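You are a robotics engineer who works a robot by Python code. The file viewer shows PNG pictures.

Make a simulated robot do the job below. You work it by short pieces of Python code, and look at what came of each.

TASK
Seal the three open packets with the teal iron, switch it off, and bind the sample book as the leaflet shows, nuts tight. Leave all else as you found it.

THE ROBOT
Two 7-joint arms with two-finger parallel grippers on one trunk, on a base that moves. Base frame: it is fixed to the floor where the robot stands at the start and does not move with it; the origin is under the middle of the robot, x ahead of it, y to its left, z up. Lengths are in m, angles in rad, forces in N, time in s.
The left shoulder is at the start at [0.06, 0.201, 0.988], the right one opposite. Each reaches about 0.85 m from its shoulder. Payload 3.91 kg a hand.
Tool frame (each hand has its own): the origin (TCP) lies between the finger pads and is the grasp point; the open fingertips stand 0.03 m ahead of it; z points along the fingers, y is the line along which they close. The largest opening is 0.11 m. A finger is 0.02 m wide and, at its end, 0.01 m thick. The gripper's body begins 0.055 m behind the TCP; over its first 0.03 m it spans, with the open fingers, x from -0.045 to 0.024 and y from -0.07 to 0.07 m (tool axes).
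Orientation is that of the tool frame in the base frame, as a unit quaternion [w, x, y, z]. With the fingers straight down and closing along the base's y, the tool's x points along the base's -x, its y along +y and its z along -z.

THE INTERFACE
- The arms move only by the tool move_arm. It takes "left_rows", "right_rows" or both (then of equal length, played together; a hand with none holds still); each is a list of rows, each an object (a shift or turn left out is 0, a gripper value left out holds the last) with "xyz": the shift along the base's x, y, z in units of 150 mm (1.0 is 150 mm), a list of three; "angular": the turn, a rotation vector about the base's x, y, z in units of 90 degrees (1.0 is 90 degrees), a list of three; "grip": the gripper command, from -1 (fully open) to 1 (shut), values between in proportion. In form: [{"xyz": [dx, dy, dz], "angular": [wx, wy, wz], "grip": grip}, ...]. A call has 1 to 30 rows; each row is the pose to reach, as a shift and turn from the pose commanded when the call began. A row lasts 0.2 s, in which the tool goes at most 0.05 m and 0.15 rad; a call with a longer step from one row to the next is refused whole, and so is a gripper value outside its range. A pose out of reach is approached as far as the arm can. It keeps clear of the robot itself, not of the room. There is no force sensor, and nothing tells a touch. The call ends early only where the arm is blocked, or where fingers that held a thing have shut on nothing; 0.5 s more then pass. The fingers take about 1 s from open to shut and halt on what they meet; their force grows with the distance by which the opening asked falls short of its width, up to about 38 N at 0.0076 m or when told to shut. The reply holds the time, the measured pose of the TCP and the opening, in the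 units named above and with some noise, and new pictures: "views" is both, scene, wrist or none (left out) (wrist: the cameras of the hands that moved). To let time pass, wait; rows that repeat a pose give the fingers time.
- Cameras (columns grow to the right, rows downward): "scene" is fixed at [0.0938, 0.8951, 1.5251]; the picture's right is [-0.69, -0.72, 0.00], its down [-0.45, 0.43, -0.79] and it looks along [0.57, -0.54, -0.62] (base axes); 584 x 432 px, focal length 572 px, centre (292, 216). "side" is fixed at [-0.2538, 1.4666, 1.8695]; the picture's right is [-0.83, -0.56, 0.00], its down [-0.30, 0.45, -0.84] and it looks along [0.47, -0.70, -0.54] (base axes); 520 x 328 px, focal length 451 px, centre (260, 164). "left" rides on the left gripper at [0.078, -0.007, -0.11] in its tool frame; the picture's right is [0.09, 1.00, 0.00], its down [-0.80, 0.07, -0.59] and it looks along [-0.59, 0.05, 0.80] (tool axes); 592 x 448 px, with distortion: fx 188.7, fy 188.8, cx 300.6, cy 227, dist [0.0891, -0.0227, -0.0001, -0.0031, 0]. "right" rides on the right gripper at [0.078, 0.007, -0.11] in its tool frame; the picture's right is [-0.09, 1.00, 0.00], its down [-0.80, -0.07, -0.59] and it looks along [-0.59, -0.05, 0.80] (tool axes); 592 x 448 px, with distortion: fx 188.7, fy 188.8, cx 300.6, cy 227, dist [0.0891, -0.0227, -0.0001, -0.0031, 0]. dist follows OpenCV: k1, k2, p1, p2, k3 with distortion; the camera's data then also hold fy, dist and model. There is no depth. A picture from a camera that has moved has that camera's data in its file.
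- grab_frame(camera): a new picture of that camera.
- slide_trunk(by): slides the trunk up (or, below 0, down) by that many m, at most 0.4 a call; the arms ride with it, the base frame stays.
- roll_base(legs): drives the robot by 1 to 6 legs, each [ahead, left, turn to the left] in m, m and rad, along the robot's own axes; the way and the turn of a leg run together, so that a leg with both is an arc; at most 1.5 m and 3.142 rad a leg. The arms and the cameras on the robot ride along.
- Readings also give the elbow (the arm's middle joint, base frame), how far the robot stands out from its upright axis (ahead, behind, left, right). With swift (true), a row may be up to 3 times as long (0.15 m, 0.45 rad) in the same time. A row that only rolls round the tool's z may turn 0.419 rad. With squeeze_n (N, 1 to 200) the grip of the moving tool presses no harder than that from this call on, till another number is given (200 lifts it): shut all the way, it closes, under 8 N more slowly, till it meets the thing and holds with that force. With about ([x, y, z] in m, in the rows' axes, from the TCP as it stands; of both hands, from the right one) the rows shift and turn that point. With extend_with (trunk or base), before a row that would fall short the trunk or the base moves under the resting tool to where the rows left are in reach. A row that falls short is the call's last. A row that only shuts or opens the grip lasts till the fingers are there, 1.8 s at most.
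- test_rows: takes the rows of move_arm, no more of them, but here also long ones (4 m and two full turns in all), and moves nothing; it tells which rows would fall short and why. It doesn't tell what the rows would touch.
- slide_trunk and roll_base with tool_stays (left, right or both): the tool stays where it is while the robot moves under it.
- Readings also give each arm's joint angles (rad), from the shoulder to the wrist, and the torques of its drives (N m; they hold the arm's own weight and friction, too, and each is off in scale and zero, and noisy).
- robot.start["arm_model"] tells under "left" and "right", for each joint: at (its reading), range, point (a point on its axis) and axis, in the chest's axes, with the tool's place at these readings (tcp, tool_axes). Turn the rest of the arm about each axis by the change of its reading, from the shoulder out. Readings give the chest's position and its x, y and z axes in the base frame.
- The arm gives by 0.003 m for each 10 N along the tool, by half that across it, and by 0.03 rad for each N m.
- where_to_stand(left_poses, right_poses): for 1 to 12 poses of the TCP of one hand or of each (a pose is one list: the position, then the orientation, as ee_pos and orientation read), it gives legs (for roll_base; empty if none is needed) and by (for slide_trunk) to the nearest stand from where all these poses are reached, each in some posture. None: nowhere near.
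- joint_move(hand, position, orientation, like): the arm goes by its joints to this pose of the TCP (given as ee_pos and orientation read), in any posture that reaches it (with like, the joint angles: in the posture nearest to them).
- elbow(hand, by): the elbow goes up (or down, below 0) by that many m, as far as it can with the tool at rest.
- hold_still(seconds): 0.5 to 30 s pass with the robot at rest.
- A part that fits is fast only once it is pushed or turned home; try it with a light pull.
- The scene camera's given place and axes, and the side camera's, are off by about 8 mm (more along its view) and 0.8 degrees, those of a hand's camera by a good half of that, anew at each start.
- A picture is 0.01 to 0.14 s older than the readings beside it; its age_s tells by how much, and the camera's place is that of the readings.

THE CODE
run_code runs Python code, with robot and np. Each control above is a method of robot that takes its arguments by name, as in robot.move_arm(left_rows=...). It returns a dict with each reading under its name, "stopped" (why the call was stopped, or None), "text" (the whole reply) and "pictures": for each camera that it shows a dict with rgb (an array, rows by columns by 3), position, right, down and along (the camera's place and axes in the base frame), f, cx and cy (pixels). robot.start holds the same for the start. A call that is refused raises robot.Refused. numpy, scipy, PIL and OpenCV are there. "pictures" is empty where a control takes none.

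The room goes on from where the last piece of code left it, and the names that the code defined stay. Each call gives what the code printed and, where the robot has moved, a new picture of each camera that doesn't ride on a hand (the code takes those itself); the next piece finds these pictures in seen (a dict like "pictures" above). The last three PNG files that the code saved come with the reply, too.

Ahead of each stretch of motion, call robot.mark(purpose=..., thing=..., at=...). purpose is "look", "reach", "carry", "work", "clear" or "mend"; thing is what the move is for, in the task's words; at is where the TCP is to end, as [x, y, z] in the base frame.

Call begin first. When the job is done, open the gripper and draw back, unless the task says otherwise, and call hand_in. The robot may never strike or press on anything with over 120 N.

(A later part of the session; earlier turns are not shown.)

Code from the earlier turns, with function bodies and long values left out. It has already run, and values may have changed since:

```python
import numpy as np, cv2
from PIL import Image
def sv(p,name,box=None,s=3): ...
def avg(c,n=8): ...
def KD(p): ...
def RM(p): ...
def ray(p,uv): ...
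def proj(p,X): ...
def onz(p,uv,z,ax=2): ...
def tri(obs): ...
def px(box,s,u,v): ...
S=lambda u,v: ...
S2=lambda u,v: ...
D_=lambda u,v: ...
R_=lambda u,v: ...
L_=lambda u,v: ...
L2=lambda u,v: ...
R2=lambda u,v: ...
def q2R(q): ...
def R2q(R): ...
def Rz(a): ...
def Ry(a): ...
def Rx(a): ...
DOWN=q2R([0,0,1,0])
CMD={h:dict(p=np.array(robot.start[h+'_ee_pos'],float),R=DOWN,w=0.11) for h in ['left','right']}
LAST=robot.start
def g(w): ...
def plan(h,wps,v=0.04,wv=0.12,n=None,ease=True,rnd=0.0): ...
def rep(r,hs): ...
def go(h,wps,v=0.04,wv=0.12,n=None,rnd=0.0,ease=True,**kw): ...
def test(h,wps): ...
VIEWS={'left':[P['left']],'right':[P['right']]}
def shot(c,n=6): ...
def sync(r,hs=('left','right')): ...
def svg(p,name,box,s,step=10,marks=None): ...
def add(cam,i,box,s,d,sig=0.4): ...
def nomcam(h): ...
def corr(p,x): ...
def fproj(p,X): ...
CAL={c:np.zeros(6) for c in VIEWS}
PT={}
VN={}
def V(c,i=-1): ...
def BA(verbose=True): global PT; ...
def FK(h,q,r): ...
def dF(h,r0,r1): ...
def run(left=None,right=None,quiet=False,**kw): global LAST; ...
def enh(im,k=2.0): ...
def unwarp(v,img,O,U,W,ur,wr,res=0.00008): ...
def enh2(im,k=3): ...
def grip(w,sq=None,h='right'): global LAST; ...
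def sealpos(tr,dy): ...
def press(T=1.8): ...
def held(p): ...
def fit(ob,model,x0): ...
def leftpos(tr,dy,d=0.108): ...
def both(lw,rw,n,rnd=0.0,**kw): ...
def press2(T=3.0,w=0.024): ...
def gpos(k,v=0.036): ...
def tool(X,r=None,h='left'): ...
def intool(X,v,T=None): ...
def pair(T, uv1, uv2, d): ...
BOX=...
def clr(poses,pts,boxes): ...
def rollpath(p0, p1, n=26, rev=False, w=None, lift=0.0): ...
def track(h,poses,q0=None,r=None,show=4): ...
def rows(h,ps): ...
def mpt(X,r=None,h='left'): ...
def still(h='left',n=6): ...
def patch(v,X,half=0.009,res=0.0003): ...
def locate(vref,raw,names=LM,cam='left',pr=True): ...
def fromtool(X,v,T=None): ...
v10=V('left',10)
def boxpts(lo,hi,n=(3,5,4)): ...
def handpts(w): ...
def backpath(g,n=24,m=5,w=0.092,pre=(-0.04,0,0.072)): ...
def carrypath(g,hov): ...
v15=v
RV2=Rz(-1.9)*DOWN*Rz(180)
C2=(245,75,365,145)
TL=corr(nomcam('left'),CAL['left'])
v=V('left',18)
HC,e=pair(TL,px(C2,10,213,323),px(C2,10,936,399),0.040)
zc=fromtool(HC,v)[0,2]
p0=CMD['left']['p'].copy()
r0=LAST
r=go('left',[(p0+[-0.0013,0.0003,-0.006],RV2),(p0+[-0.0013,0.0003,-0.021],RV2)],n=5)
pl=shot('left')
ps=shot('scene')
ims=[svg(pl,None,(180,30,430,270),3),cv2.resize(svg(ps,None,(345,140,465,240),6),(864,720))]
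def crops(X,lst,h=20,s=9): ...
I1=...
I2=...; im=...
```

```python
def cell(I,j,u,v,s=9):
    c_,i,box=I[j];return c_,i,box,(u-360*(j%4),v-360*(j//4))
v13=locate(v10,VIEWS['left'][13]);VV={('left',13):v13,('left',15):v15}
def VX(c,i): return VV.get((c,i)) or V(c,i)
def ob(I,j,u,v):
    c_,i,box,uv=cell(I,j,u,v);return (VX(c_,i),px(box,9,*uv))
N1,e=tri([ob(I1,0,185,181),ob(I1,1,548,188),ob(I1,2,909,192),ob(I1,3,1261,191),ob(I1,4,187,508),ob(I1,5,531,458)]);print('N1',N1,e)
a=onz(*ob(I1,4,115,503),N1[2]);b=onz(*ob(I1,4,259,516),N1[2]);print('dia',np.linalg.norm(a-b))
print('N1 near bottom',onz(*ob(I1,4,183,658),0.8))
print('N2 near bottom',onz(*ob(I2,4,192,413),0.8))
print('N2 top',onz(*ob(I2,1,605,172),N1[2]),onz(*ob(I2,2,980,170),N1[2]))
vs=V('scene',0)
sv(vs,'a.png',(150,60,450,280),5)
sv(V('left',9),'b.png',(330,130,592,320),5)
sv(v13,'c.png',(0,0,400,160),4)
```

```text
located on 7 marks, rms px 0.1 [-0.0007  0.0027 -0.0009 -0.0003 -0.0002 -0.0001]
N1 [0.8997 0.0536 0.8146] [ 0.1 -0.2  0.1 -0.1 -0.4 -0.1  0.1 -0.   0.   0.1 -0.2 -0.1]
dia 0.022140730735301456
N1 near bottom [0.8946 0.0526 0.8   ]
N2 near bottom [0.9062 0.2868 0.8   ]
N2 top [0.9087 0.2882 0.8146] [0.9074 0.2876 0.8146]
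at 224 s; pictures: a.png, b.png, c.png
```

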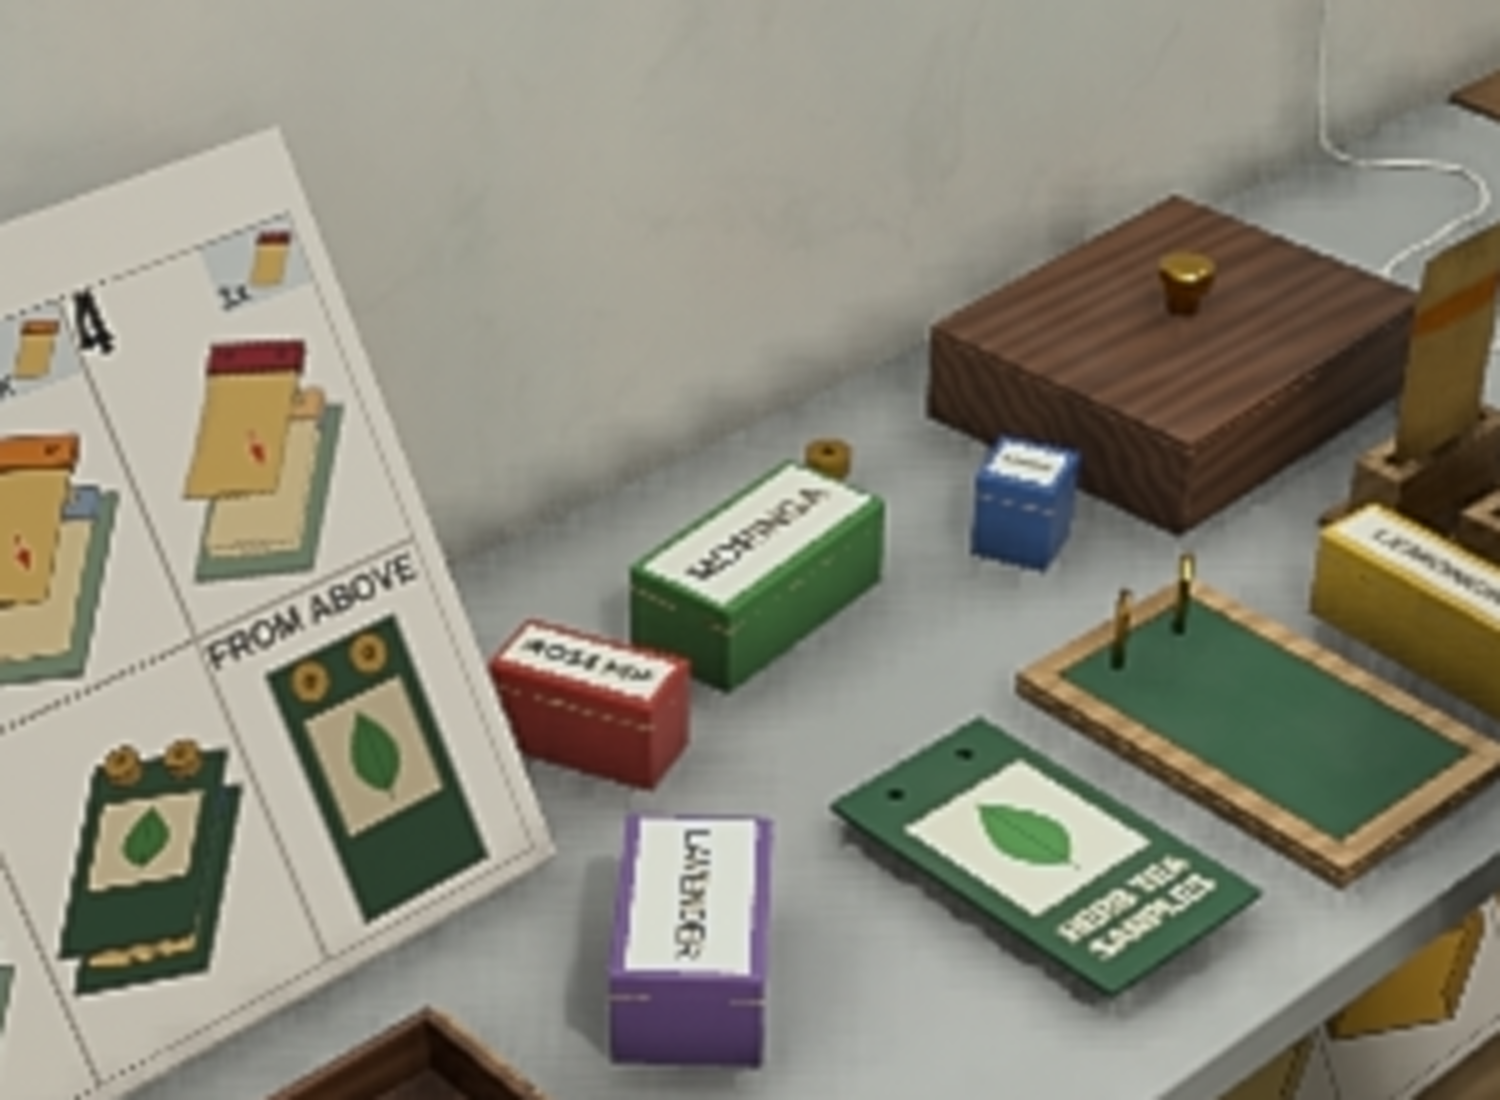

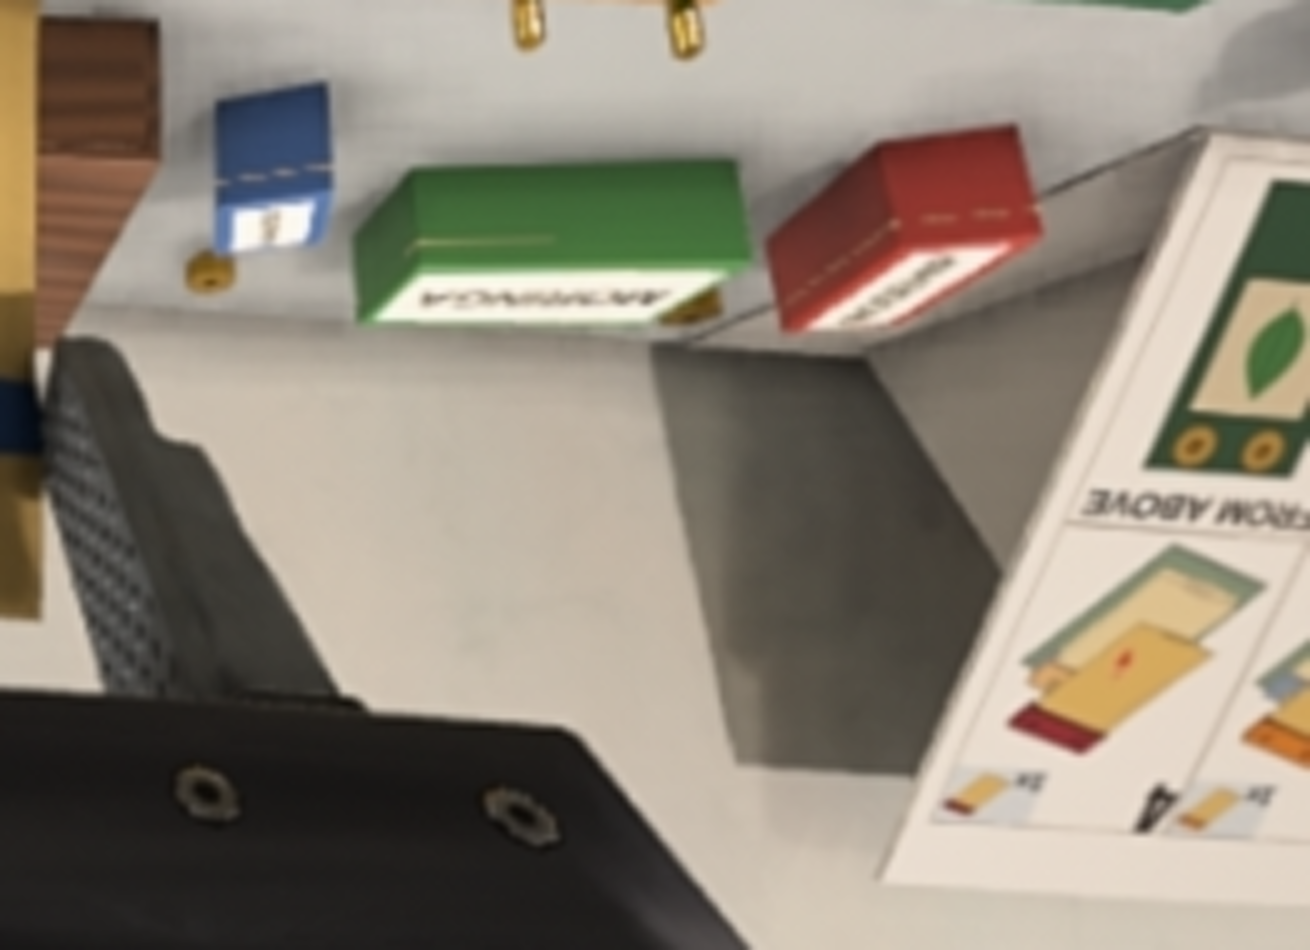

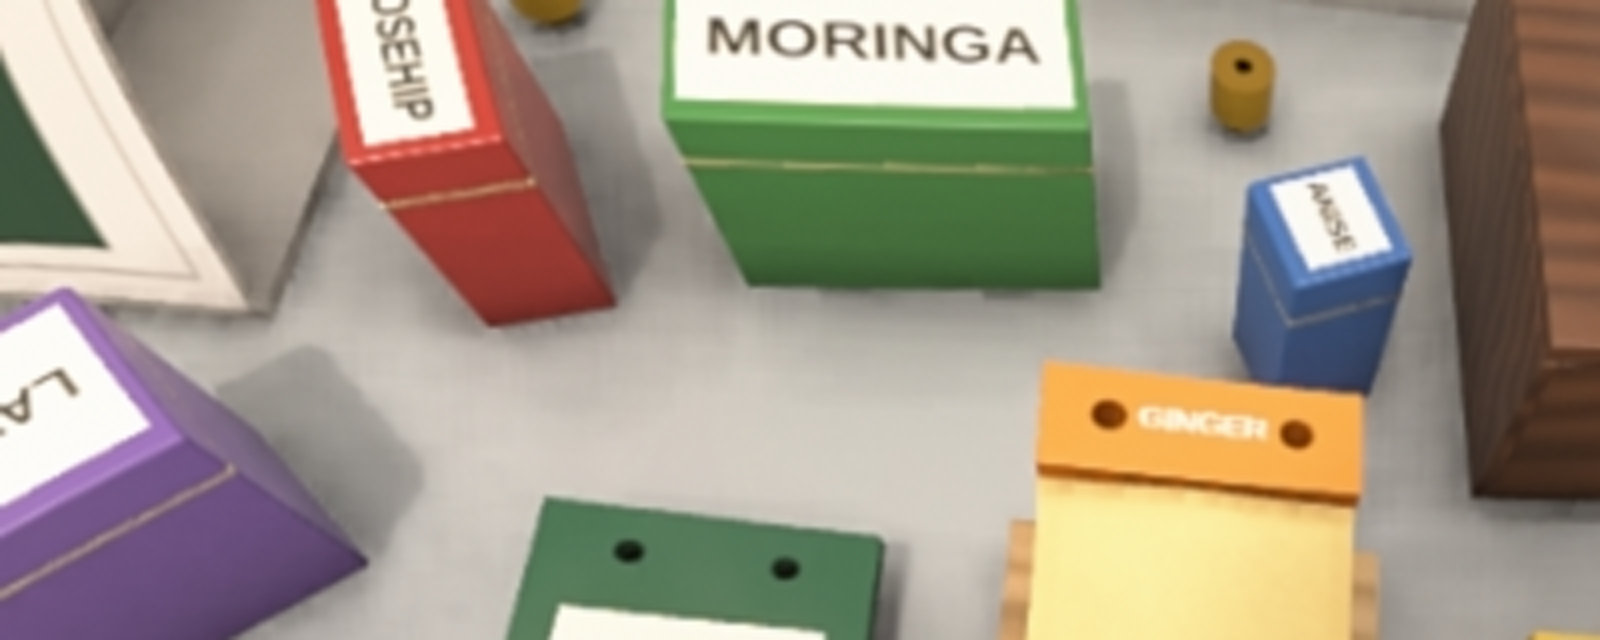

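```python
v9=V('left',9);S0=lambda u,v:(vs,px((150,60),5,u,v));L9=lambda u,v:(v9,px((330,130),5,u,v));L13=lambda u,v:(v13,px((0,0),4,u,v))
print('leaf top',tri([S0(277,126),L9(882,882)]))
print('leaf bottom',tri([S0(553,850),L9(1205,128),L13(268,314)]))
print('leaf base far',onz(*L9(688,343),0.801),onz(*L9(770,310),0.801),onz(*L9(1040,195),0.801),onz(*L13(335,135),0.801))
for o in [S0(450,560),S0(600,490),S0(780,412),S0(910,352),L9(100,305),L9(350,322),L9(640,340),L13(1300,2),L13(1465,20)]: print('wall/edge',onz(*o,0.8))
print('rosehip',tri([S0(690,660),L13(502,142),L9(900,250)]),tri([S0(652,708),L13(350,165),L9(1043,235)]),tri([S0(527,620),L9(785,332)]),onz(*S0(490,665),0.845))
print('moringa',tri([S0(885,497),L13(1090,125),L9(420,265)]),tri([S0(728,605),L13(663,115),L9(752,262)]),onz(*S0(630,570),0.845),onz(*S0(792,460),0.845))
print('anise',tri([S0(1080,447),L13(1411,257)]),tri([S0(1050,482),L13(1293,285)]),tri([S0(1003,436),L13(1362,157)]),tri([S0(975,472),L13(1249,186)]))
print('wood',tri([S0(930,326),L9(60,340)]),onz(*S0(930,326),0.853),onz(*S0(928,415),0.8),onz(*L13(1440,125),0.8))
```

```text
leaf top (array([0.9204, 0.3369, 1.0667]), array([ 0. , -0.1,  0. , -0.1]))
leaf bottom (array([0.7725, 0.3386, 0.8035]), array([ 1. ,  1. , -1.4,  0.2, -1.1,  0.5]))
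leaf base far [0.9682 0.3405 0.801 ] [0.9256 0.3422 0.801 ] [0.8194 0.3421 0.801 ] [0.8469 0.3398 0.801 ]
wall/edge [0.9687 0.2312 0.8   ]
wall/edge [0.9654 0.1412 0.8   ]
wall/edge [0.957  0.0283 0.8   ]
wall/edge [ 0.9531 -0.062   0.8   ]
wall/edge [0.9632 0.0204 0.8   ]
wall/edge [0.9664 0.1592 0.8   ]
wall/edge [0.9697 0.3167 0.8   ]
wall/edge [0.9594 0.0303 0.8   ]
wall/edge [ 0.9587 -0.0337  0.8   ]
rosehip (array([0.79  , 0.2478, 0.8445]), array([ 0.4,  0.3, -0.3, -0.2, -0.4, -0.6])) (array([0.7774, 0.2809, 0.8442]), array([ 0.4,  0.1, -0.5,  0.2, -0.7, -0.3])) (array([0.8593, 0.2775, 0.8447]), array([-0. , -0.1,  0. , -0.1])) [0.8448 0.3101 0.845 ]
moringa (array([0.8185, 0.1004, 0.8454]), array([ 0.4,  0.3, -0.4, -0. , -0.5,  0.2])) (array([0.8046, 0.211 , 0.845 ]), array([ 0.6,  1.1, -0.3, -0.2, -0.6,  0.1])) [0.8563 0.2214 0.845 ] [0.871  0.1078 0.845 ]
anise (array([0.783 , 0.0094, 0.8462]), array([ 0.3,  1.2,  0.2, -0.4])) (array([0.7715, 0.0427, 0.8458]), array([ 0.5,  1.8,  0.2, -0.6])) (array([0.819 , 0.0221, 0.8442]), array([ 0. ,  0.2,  0. , -0.1])) (array([0.8066, 0.0548, 0.8434]), array([ 0.1,  0.6,  0.1, -0.2]))
wood (array([ 0.9016, -0.0177,  0.8508]), array([ 0.1,  0.9, -0.3,  0.8])) [ 0.902  -0.0176  0.853 ] [ 0.9045 -0.0229  0.8   ] [ 0.9062 -0.0215  0.8   ]
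at 224 s; pictures: none, as the robot has not moved
```

```python
def Rn(psi,th=30): return Rz(psi)*Ry(-th)*DOWN*Rz(180)
NT=np.array([0.0002,0,0.0196])   # nut top centre in the tool frame
N2=np.array([0.910,0.289,0.8146])
TR_=PT['tR'].copy();TL_=PT['tL'].copy()
g1=N1-Rn(-12).apply(NT);g2=N2-Rn(35).apply(NT);print(g1,g2)
p0=CMD['left']['p']
BOX.update(anise=([0.77,0.008,0.8],[0.82,0.056,0.847]),mor=([0.803,0.099,0.8],[0.872,0.222,0.846]),rose=([0.776,0.246,0.8],[0.86,0.311,0.846]),wall=([0.96,-1,0.8],[1.1,1,2]),wood=([0.745,-0.22,0.8],[0.906,-0.017,0.854]),book=([0.553,0.022,0.8],[0.707,0.116,0.843]))
path=plan('left',[(p0+[0,0,0.042],Rn(-2,2),0.10),((0.86,0.06,0.908),Rn(-12),0.046),(g1+[0,0,0.028],Rn(-12),0.046)],v=0.03,wv=0.1,rnd=0.5)
print(len(path),clr(path[1:],handpts(0.103),['book','posts','lem']),clr(path,handpts(0.05),['anise','mor','wall','wood']))
print(robot.test_rows(left_rows=rows('left',path+[(g1,Rn(-12),0.046)]))['text'])
qs=track('left',path+[(g1,Rn(-12),0.046)],show=4)
top=TR_+[0,0,0.012]
cone=[(top-Rn(a).apply(NT),Rn(a),0.046) for a in [20,60,100,70,40,10,-20,-50]]
track('left',cone,q0=qs[-1],show=1)
print(robot.test_rows(left_rows=rows('left',path+cone))['text'])
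print(robot.test_rows(left_rows=rows('left',path[:4]+[(g2+[0,0,0.07],Rn(35),0.046),(g2,Rn(35),0.046)]))['text'])
```

```text
[0.89   0.0556 0.8315] [0.9018 0.2833 0.8315]
12 {'book': (np.float64(0.0294), 0), 'posts': (np.float64(0.0346), 2), 'lem': (np.float64(0.0264), 0)} {'anise': (np.float64(0.029), 6), 'mor': (np.float64(0.0187), 10), 'wall': (np.float64(0.0171), 11), 'wood': (np.float64(0.0295), 11)}
every row is in reach
4 [-0.39  0.87  0.06  1.29 -0.48  1.03 -2.57] elbow [0.424 0.237 1.228] wrist [0.659 0.07  1.108] 0.0
8 [-0.33  1.06  0.07  0.94 -0.55  0.91 -2.74] elbow [0.466 0.221 1.176] wrist [0.73  0.078 1.094] 0.0
12 [-0.27  1.36  0.1   0.51 -0.56  0.9  -2.91] elbow [0.505 0.196 1.087] wrist [0.79  0.077 1.037] 0.0
13 [-0.26  1.39  0.09  0.53 -0.56  0.85 -2.89] elbow [0.509 0.195 1.075] wrist [0.79  0.077 1.009] 0.0
1 [-0.78  0.92 -0.32  1.51 -0.7   0.71 -1.75] elbow [0.377 0.146 1.245] wrist [0.587 0.009 1.059] 0.0
2 [-0.82  1.14 -0.43  1.15 -0.46  1.18 -1.32] elbow [0.395 0.091 1.199] wrist [ 0.636 -0.05   1.059] 0.0
3 [-0.7   1.37 -0.5   0.64 -0.21  1.69 -0.9 ] elbow [0.441 0.077 1.124] wrist [ 0.712 -0.064  1.059] 0.0
4 [-0.82  1.2  -0.48  1.03 -0.37  1.3  -1.24] elbow [0.402 0.079 1.182] wrist [ 0.654 -0.059  1.059] 0.0
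5 [-0.85  1.04 -0.43  1.35 -0.54  0.92 -1.55] elbow [0.378 0.107 1.225] wrist [ 0.606 -0.025  1.059] 0.0
6 [-0.76  0.88 -0.33  1.57 -0.7   0.6  -1.93] elbow [0.374 0.158 1.252] wrist [0.582 0.028 1.059] 0.0
7 [-0.46  0.77 -0.05  1.66 -0.75  0.43 -2.5 ] elbow [0.395 0.238 1.253] wrist [0.587 0.086 1.059] 0.0
8 [-0.02  0.81  0.43  1.59 -0.66  0.55 -3.27] elbow [0.43  0.329 1.21 ] wrist [0.62  0.133 1.059] 0.0
every row is in reach
every row is in reach
at 224 s; pictures: scene, side
```

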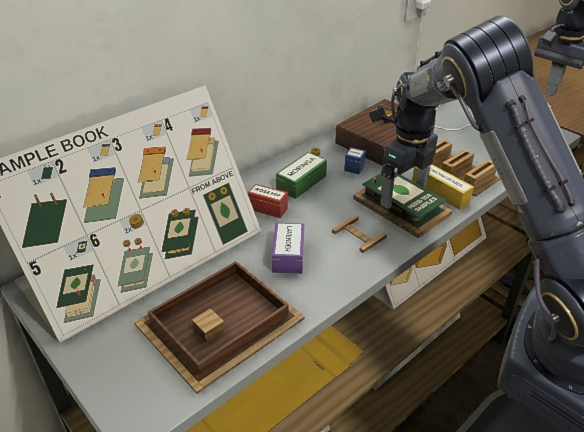

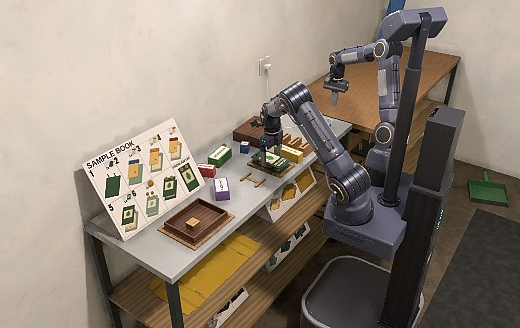

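```python
R1=Rn(-3);g1=N1-R1.apply(NT)
path=plan('left',[(p0+[0,0,0.042],Rn(-2,2),0.10),((0.86,0.056,0.908),R1,0.046),(g1+[0.002,-0.001,0.026],R1,0.046)],v=0.03,wv=0.1,rnd=0.5)
t=robot.test_rows(left_rows=rows('left',path+[(g1+[0.004,0,0],R1,0.046)]))['text'];print(t,clr(path+[(g1,R1,0.046)],handpts(0.05),['anise','mor','wall','wood']))
if t.startswith('every'):
    robot.mark(purpose='reach',thing='first nut',at=list(g1))
    r=run(left=path)
    pl=shot('left');sv(pl,'a.png',None,2.5)
    ps=shot('scene');sv(ps,'b.png',(270,40,420,190),7)
    sv(pl,'c.png',(245,165,345,255),10)
```

```text
every row is in reach {'anise': (np.float64(0.0097), 13), 'mor': (np.float64(0.005), 13), 'wall': (np.float64(0.0189), 12), 'wood': (np.float64(0.0054), 13)}
t 227.6 stopped None
left cmd [0.8918 0.0531 0.8575] meas [0.89   0.0547 0.8571] rot err [0.0034 0.0054 0.0015] w 0.0589
   q [-0.319  1.323  0.021  0.583 -0.593  0.888 -2.67 ] tau [-10.06 -26.57   0.73  -7.22  -0.22  -0.5   -0.08]
left view 21 [0.9043 0.0626 0.9923]
scene view 10 [0.0938 0.8951 1.5251]
at 228 s; pictures: scene, side, a.png, b.png, c.png
```

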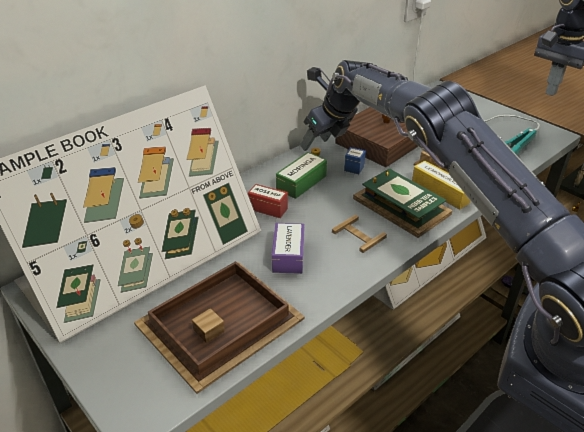

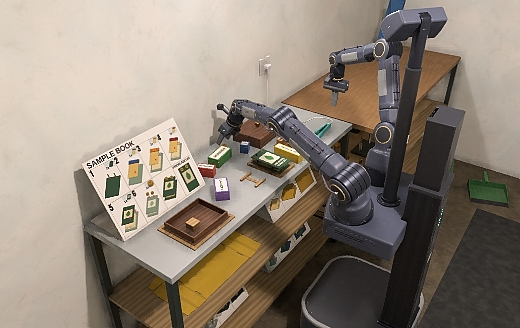

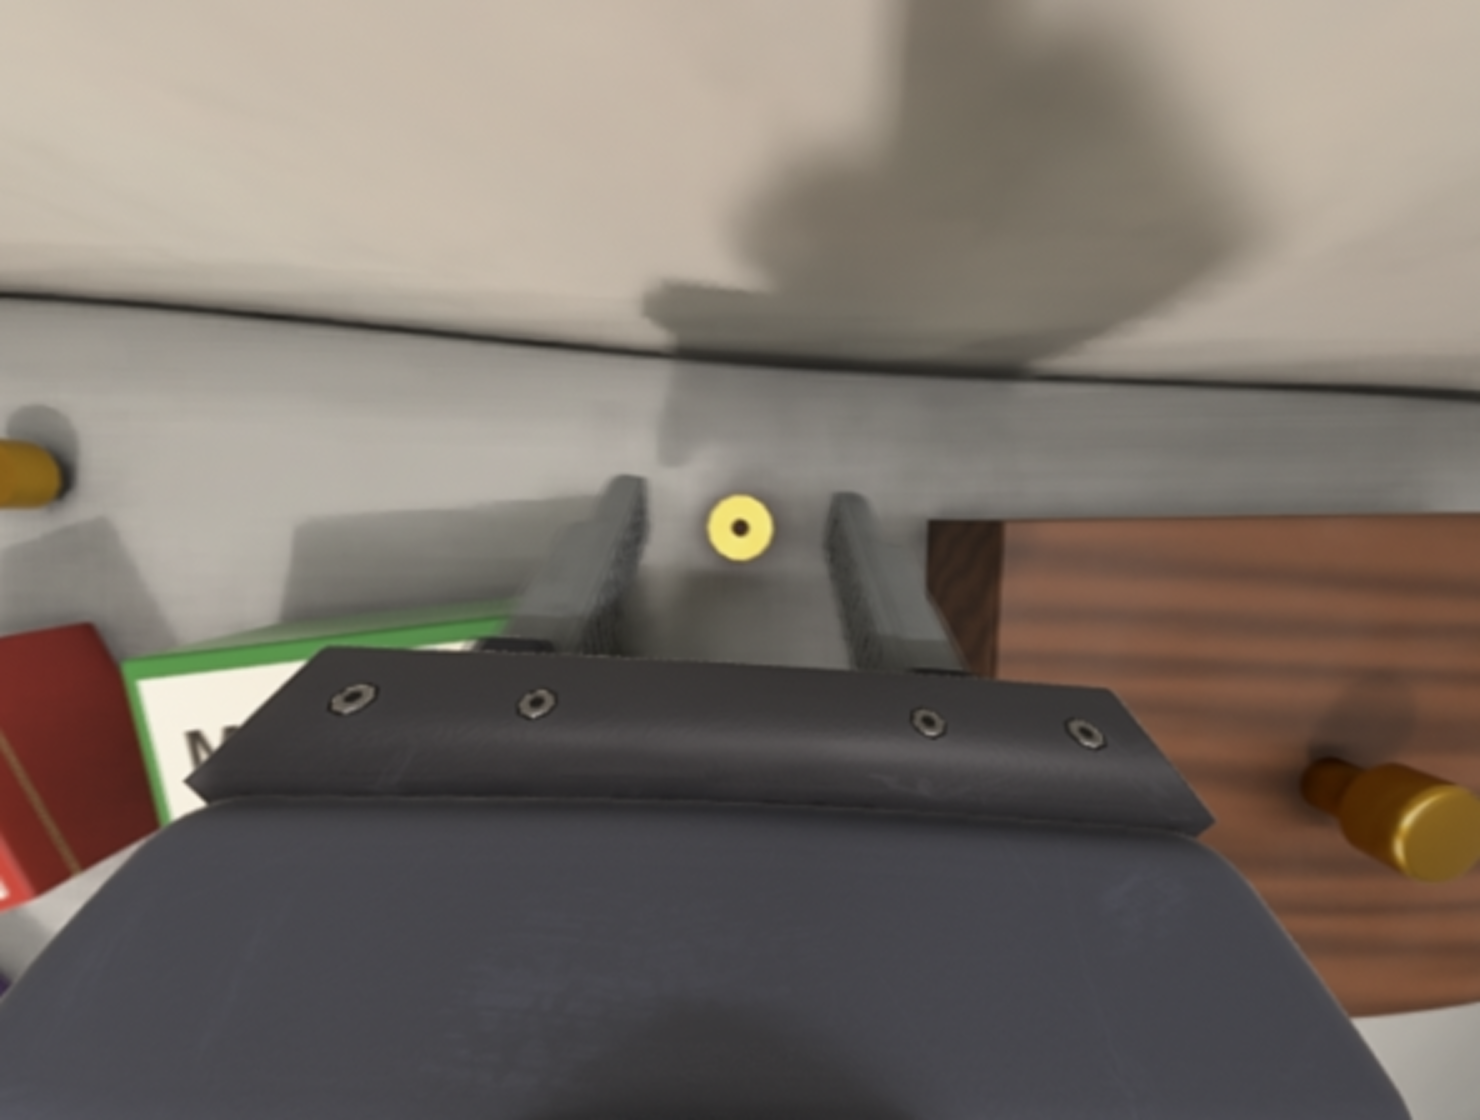

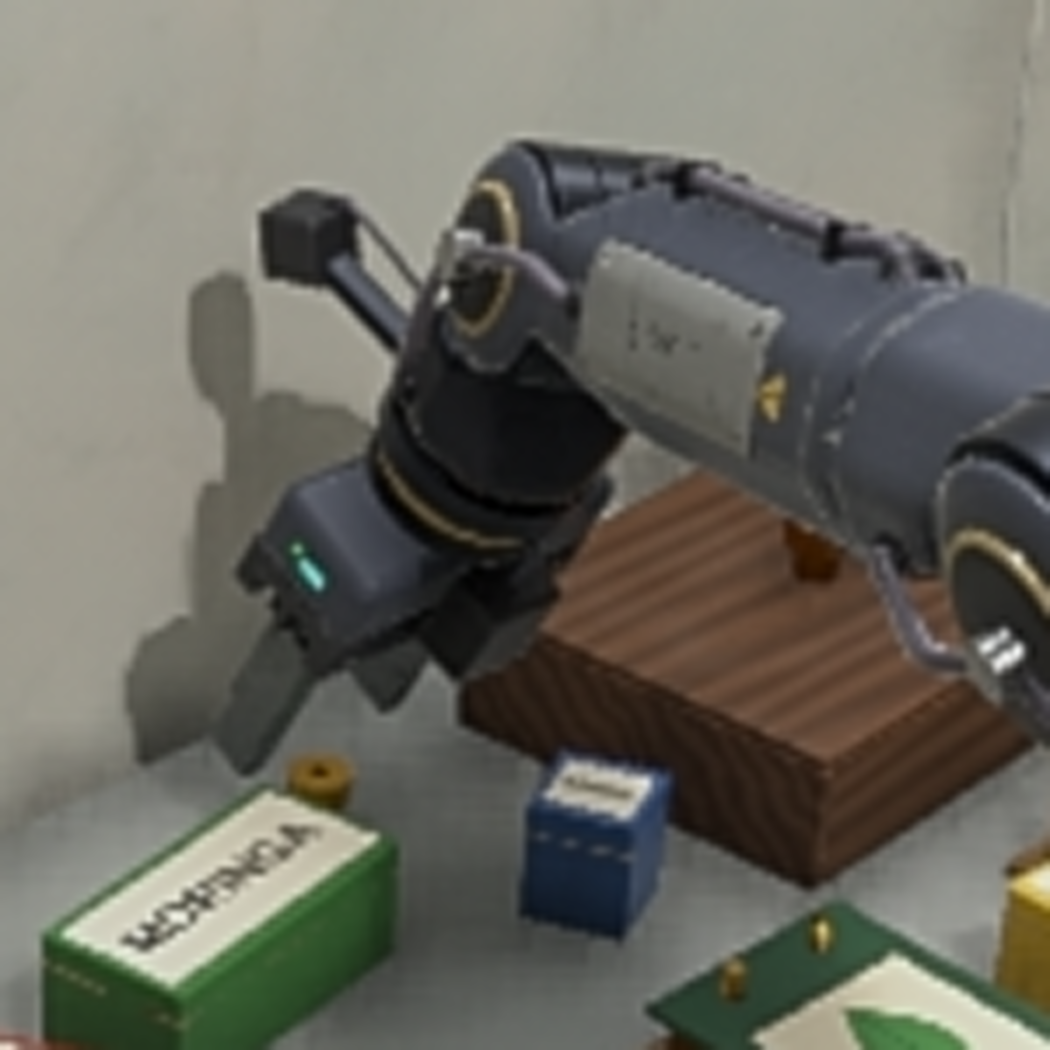

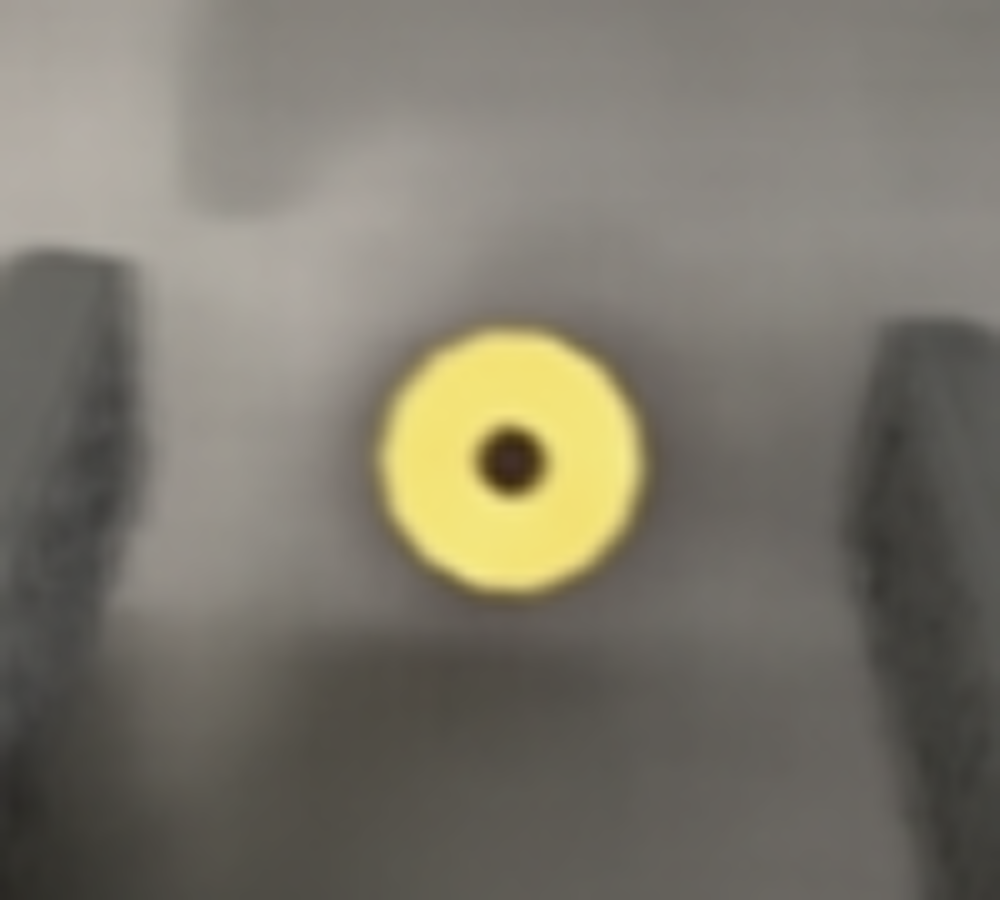

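```python
C3=(245,165,345,255)
v=V('left',21)
X=onz(v,px(C3,10,511,460),0.8146);print(X,'dia',np.linalg.norm(onz(v,px(C3,10,377,460),0.8146)-onz(v,px(C3,10,646,460),0.8146)))
print('in tool',intool(X,v),'need shift',X-fromtool(NT,v)[0])
for uv in [(64,478),(10,440),(10,507)]: print(onz(v,px((0,0),2.5,*uv),0.802),onz(v,px((0,0),2.5,*uv),0.808))
print('edge',onz(v,px((0,0),2.5,760,366),0.8),onz(v,px((0,0),2.5,20,298),0.8))
print('wood',onz(v,px((0,0),2.5,1003,520),0.852),onz(v,px((0,0),2.5,928,520),0.8))
print('rose',onz(v,px((0,0),2.5,92,622),0.8),'mor',onz(v,px((0,0),2.5,122,661),0.845))
print(robot.test_rows(left_rows=[{'xyz':[0,0,0]}]).keys())
```

```text
[0.8995 0.0552 0.8146] dia 0.024343458852957203
in tool [[-0.0141  0.001   0.0417]] need shift [-0.0015 -0.0009 -0.0263]
[0.9097 0.2787 0.802 ] [0.9095 0.2715 0.808 ]
[0.9216 0.2937 0.802 ] [0.921 0.286 0.808]
[0.8997 0.2964 0.802 ] [0.8998 0.2887 0.808 ]
edge [0.9592 0.0483 0.8   ] [0.9671 0.2877 0.8   ]
wood [ 0.9037 -0.0191  0.852 ] [ 0.9033 -0.0197  0.8   ]
rose [0.8605 0.2782 0.8   ] mor [0.8603 0.2192 0.845 ]
dict_keys(['stopped', 'text', 'every row is in reach', 'pictures'])
at 228 s; pictures: scene, side
```

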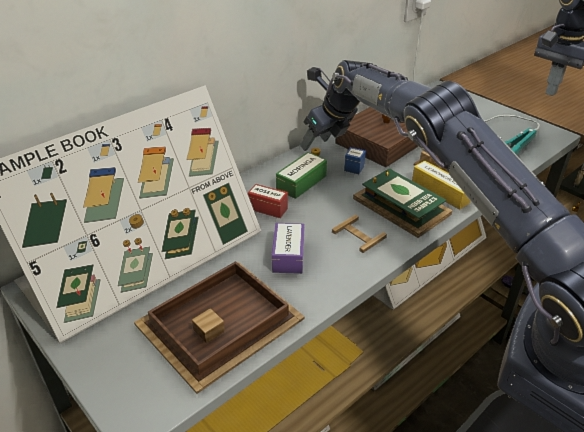

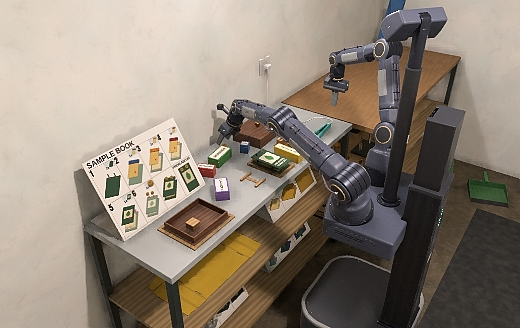

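```python
p0=CMD['left']['p'].copy();r0=LAST
g1c=p0+[-0.0013,-0.0009,-0.0255]
r=go('left',[(g1c,R1,0.040)],n=4,squeeze_n=20)
print(dF('left',r0,r))
i1=svg(avg('left',3),None,C3,6)
r=grip(0.0,20,'left')
pl=shot('left');i2=svg(pl,None,C3,6)
Image.fromarray(np.hstack([i1,i2])).save('a.png')
ps=shot('scene');sv(ps,'b.png',(280,100,380,180),10)
```

```text
t 229.9 stopped None
left cmd [0.8905 0.0522 0.832 ] meas [0.888  0.0539 0.8321] rot err [0.0034 0.0054 0.0015] w 0.041
   q [-0.312  1.346  0.009  0.618 -0.604  0.834 -2.646] tau [ -9.42 -26.35   0.6   -6.58  -0.25  -0.59  -0.07]
[-0.6524  0.7756 -0.5523]
  grip 0.0 20 -> 0.0208 t 231.4
left view 22 [0.9027 0.0606 0.9678]
scene view 11 [0.0938 0.8951 1.5251]
at 231 s; pictures: scene, side, a.png, b.png
```

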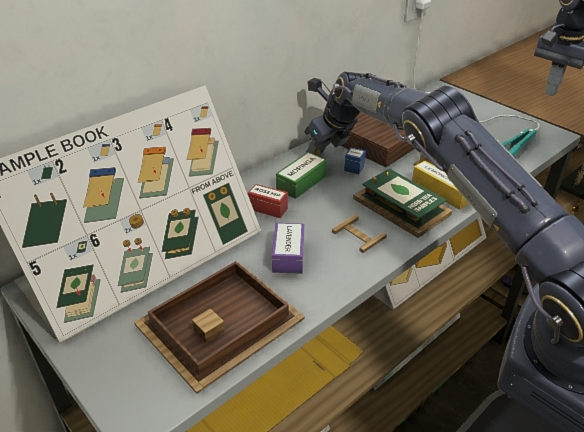

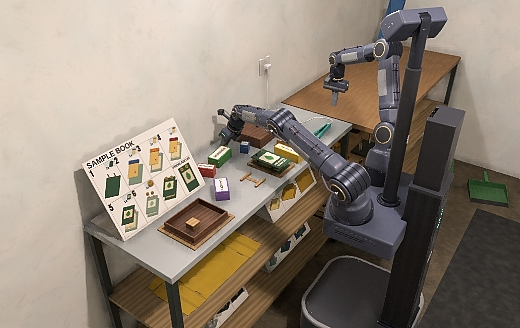

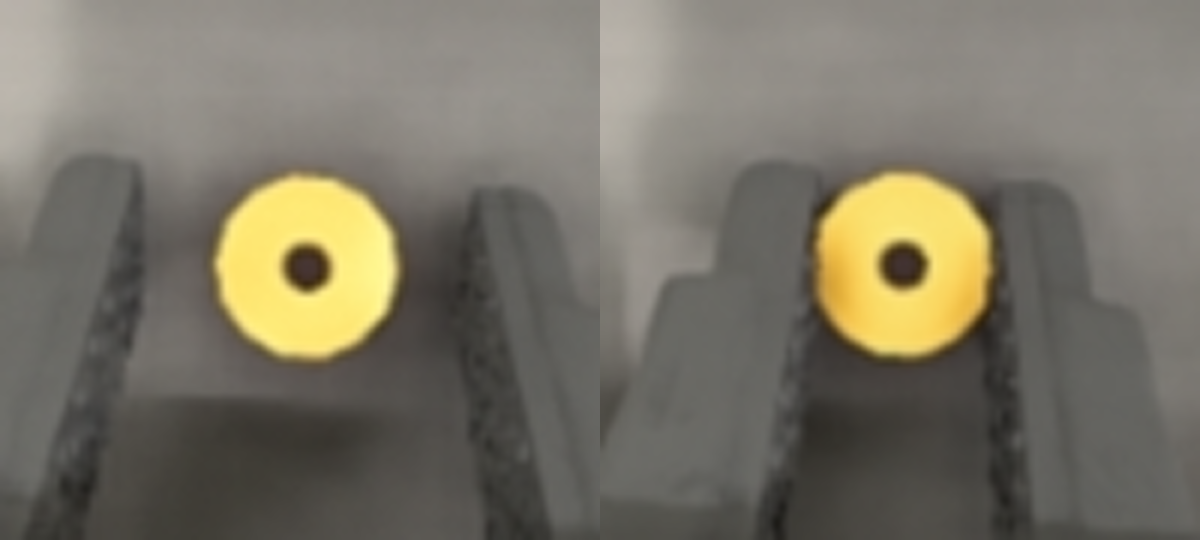

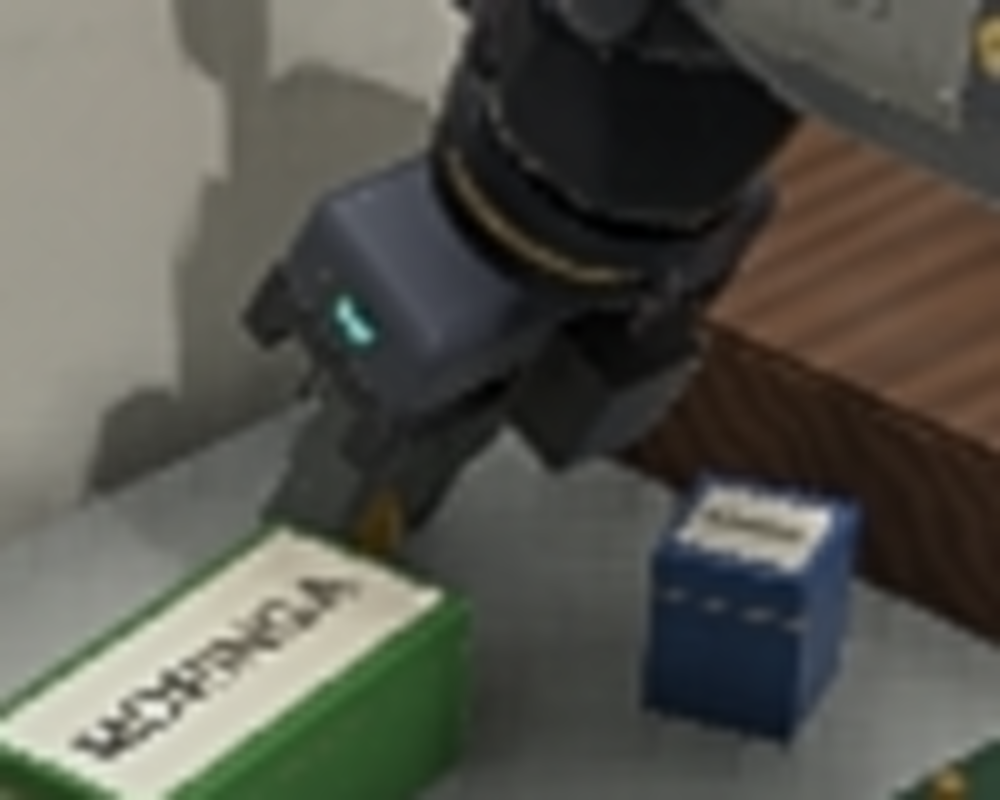

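```python
v=V('left',22)
X=onz(v,px(C3,6,303,265),0.8146);NT1=intool(X,v)[0];print(X,NT1)
R2=Rn(80)
hov=TR_+[0,0,0.0146+0.009]-R2.apply(NT1)+[0.002,-0.001,0]
p0=CMD['left']['p'].copy()
path=plan('left',[(p0+[-0.004,0,0.04],R1),(p0+[-0.04,0,0.075],Rn(10)),(hov+[0.03,0,0.015],Rn(70)),(hov,R2)],v=0.03,wv=0.12,rnd=0.5)
t=robot.test_rows(left_rows=rows('left',path))['text'];print(len(path),t,clr(path[1:],np.vstack([handpts(0.022),boxpts([-.018,-.012,.015],[.011,.012,.038])]),['anise','mor','wall','wood','posts']))
if t.startswith('every'):
    robot.mark(purpose='carry',thing='first nut',at=list(hov-[0,0,0.011]))
    r=run(left=path)
    pl=shot('left');sv(pl,'a.png',None,2.5)
    ps=shot('scene');sv(ps,'b.png',(355,145,425,205),15)
    sv(pl,'c.png',(245,135,345,255),9)
```

```text
[0.899  0.0545 0.8146] [-0.0003 -0.0001  0.0214]
15 every row is in reach {'anise': (np.float64(0.0189), 4), 'mor': (np.float64(0.0253), 0), 'wall': (np.float64(0.028), 0), 'wood': (np.float64(0.0432), 0), 'posts': (np.float64(0.0032), 13)}
t 235.0 stopped None
left cmd [0.6927 0.0358 0.8953] meas [0.6905 0.0374 0.8955] rot err [-0.0037  0.0002 -0.    ] w 0.0208
   q [-0.773  1.185 -0.389  0.969 -0.412  1.44  -1.077] tau [ -7.01 -22.52  -0.79  -6.53  -0.45   0.51  -0.17]
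left view 23 [0.6866 0.0524 1.0316]
scene view 12 [0.0938 0.8951 1.5251]
at 235 s; pictures: scene, side, a.png, b.png, c.png
```

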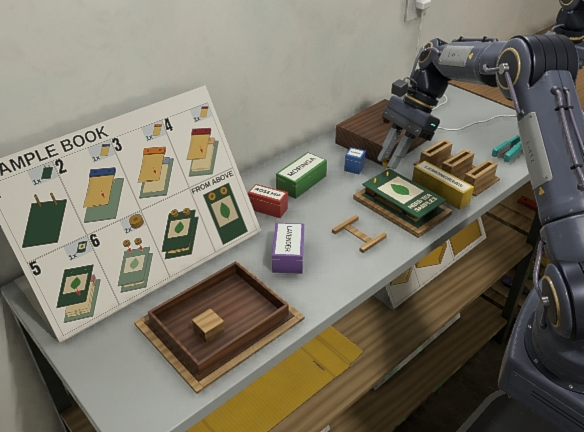

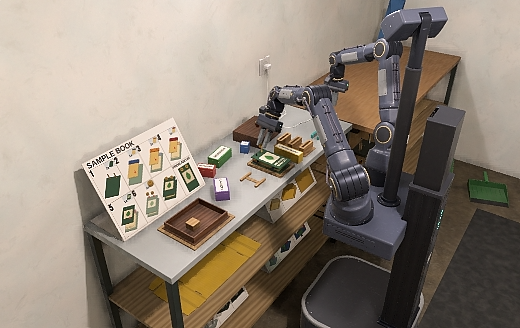

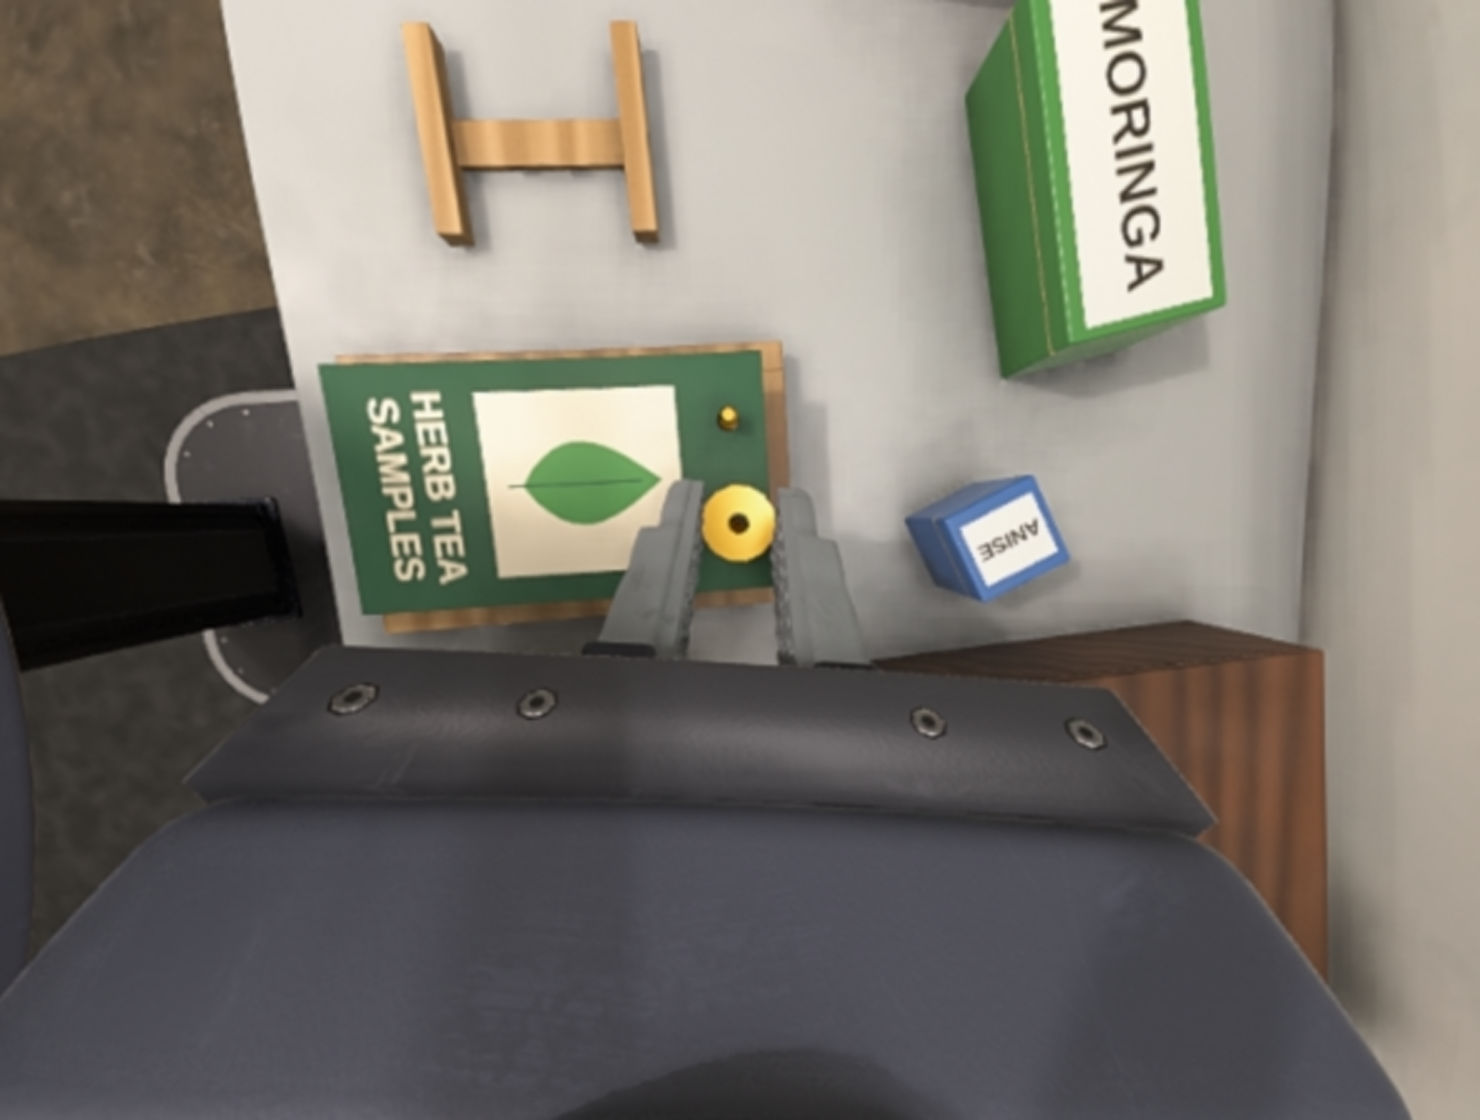

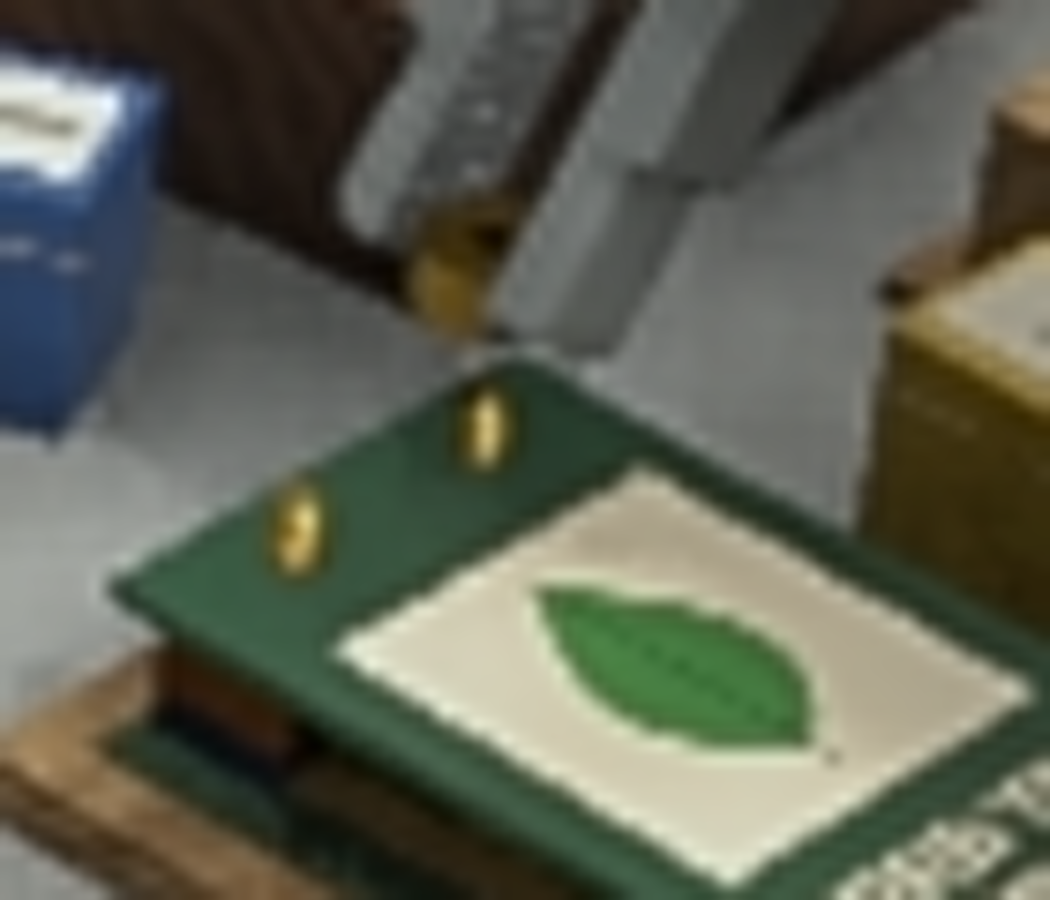

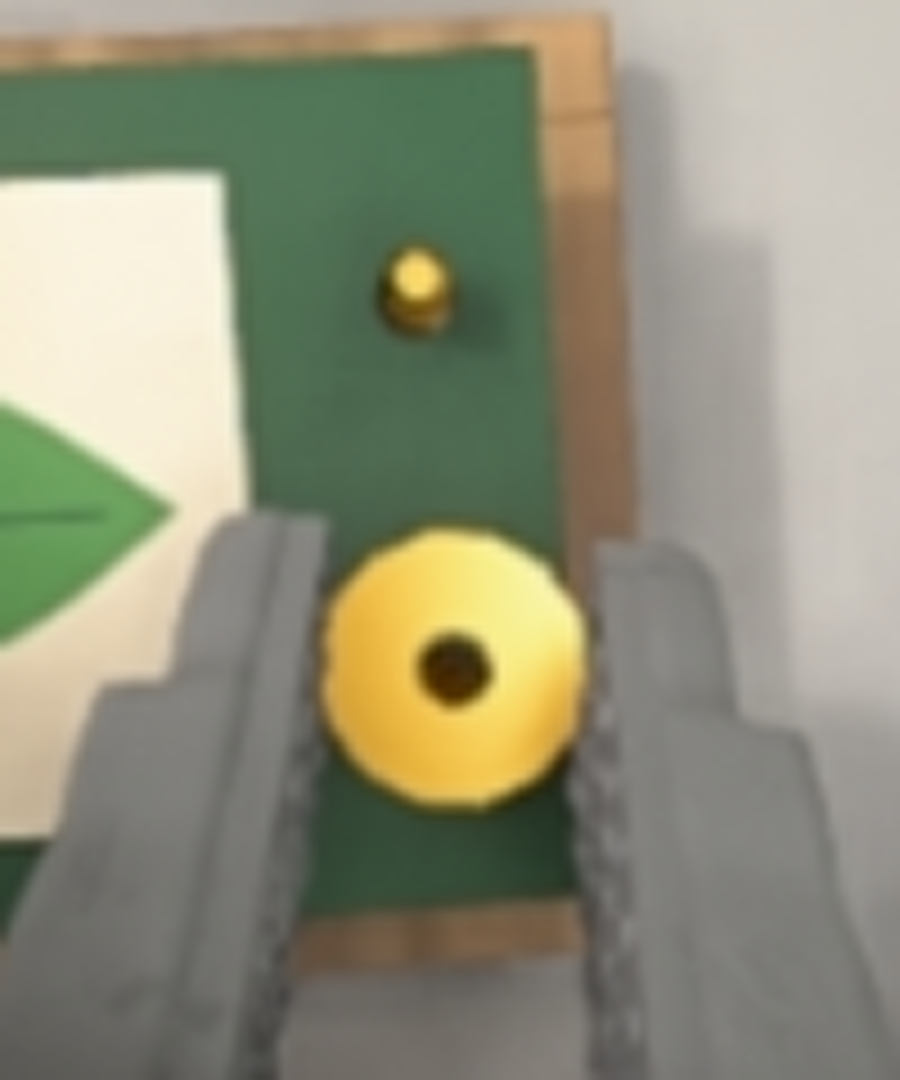

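```python
C4=(245,135,345,255)
v=V('left',23)
tl=onz(v,px(C4,9,415,274),0.853);bf=onz(v,px(C4,9,610,11),0.8125);print('left tip',tl,tl-TL_,'frame',bf-PT['bFL'])
nt=fromtool(NT1,v)[0];nt=onz(v,px(C4,9,455,669),nt[2]);print('nut',nt)
tr=tl+[-0.0012,-0.0401,0];print('need',tr-nt)
vs=V('scene',12)
print(tri([(v,px(C4,9,455,669)),(vs,px((355,145),15,492,236))]))
print('cover corner',tri([(v,px(C4,9,535,45)),(vs,px((355,145),15,108,583))]),tri([(v,px(C4,9,224,173)),(vs,px((355,145),15,332,650))]))
im=np.asarray(v['rgb'])[195:225,280:310].astype(float);sv(np.clip(im*3,0,255),'a.png',None,20)
```

```text
left tip [0.6934 0.0865 0.853 ] [-0.0002 -0.0011  0.0001] frame [ 0.0004 -0.0007 -0.    ]
nut [0.6929 0.0486 0.8784]
need [-0.0007 -0.0022 -0.0254]
(array([0.693 , 0.0486, 0.8784]), array([ 0.1, -0.1,  0.4,  0. ]))
cover corner (array([0.7083, 0.1102, 0.8407]), array([ 0., -0.,  0.,  0.])) (array([0.6753, 0.1003, 0.8413]), array([ 0.1, -0.1,  0.2,  0. ]))
at 235 s; pictures: a.png
```

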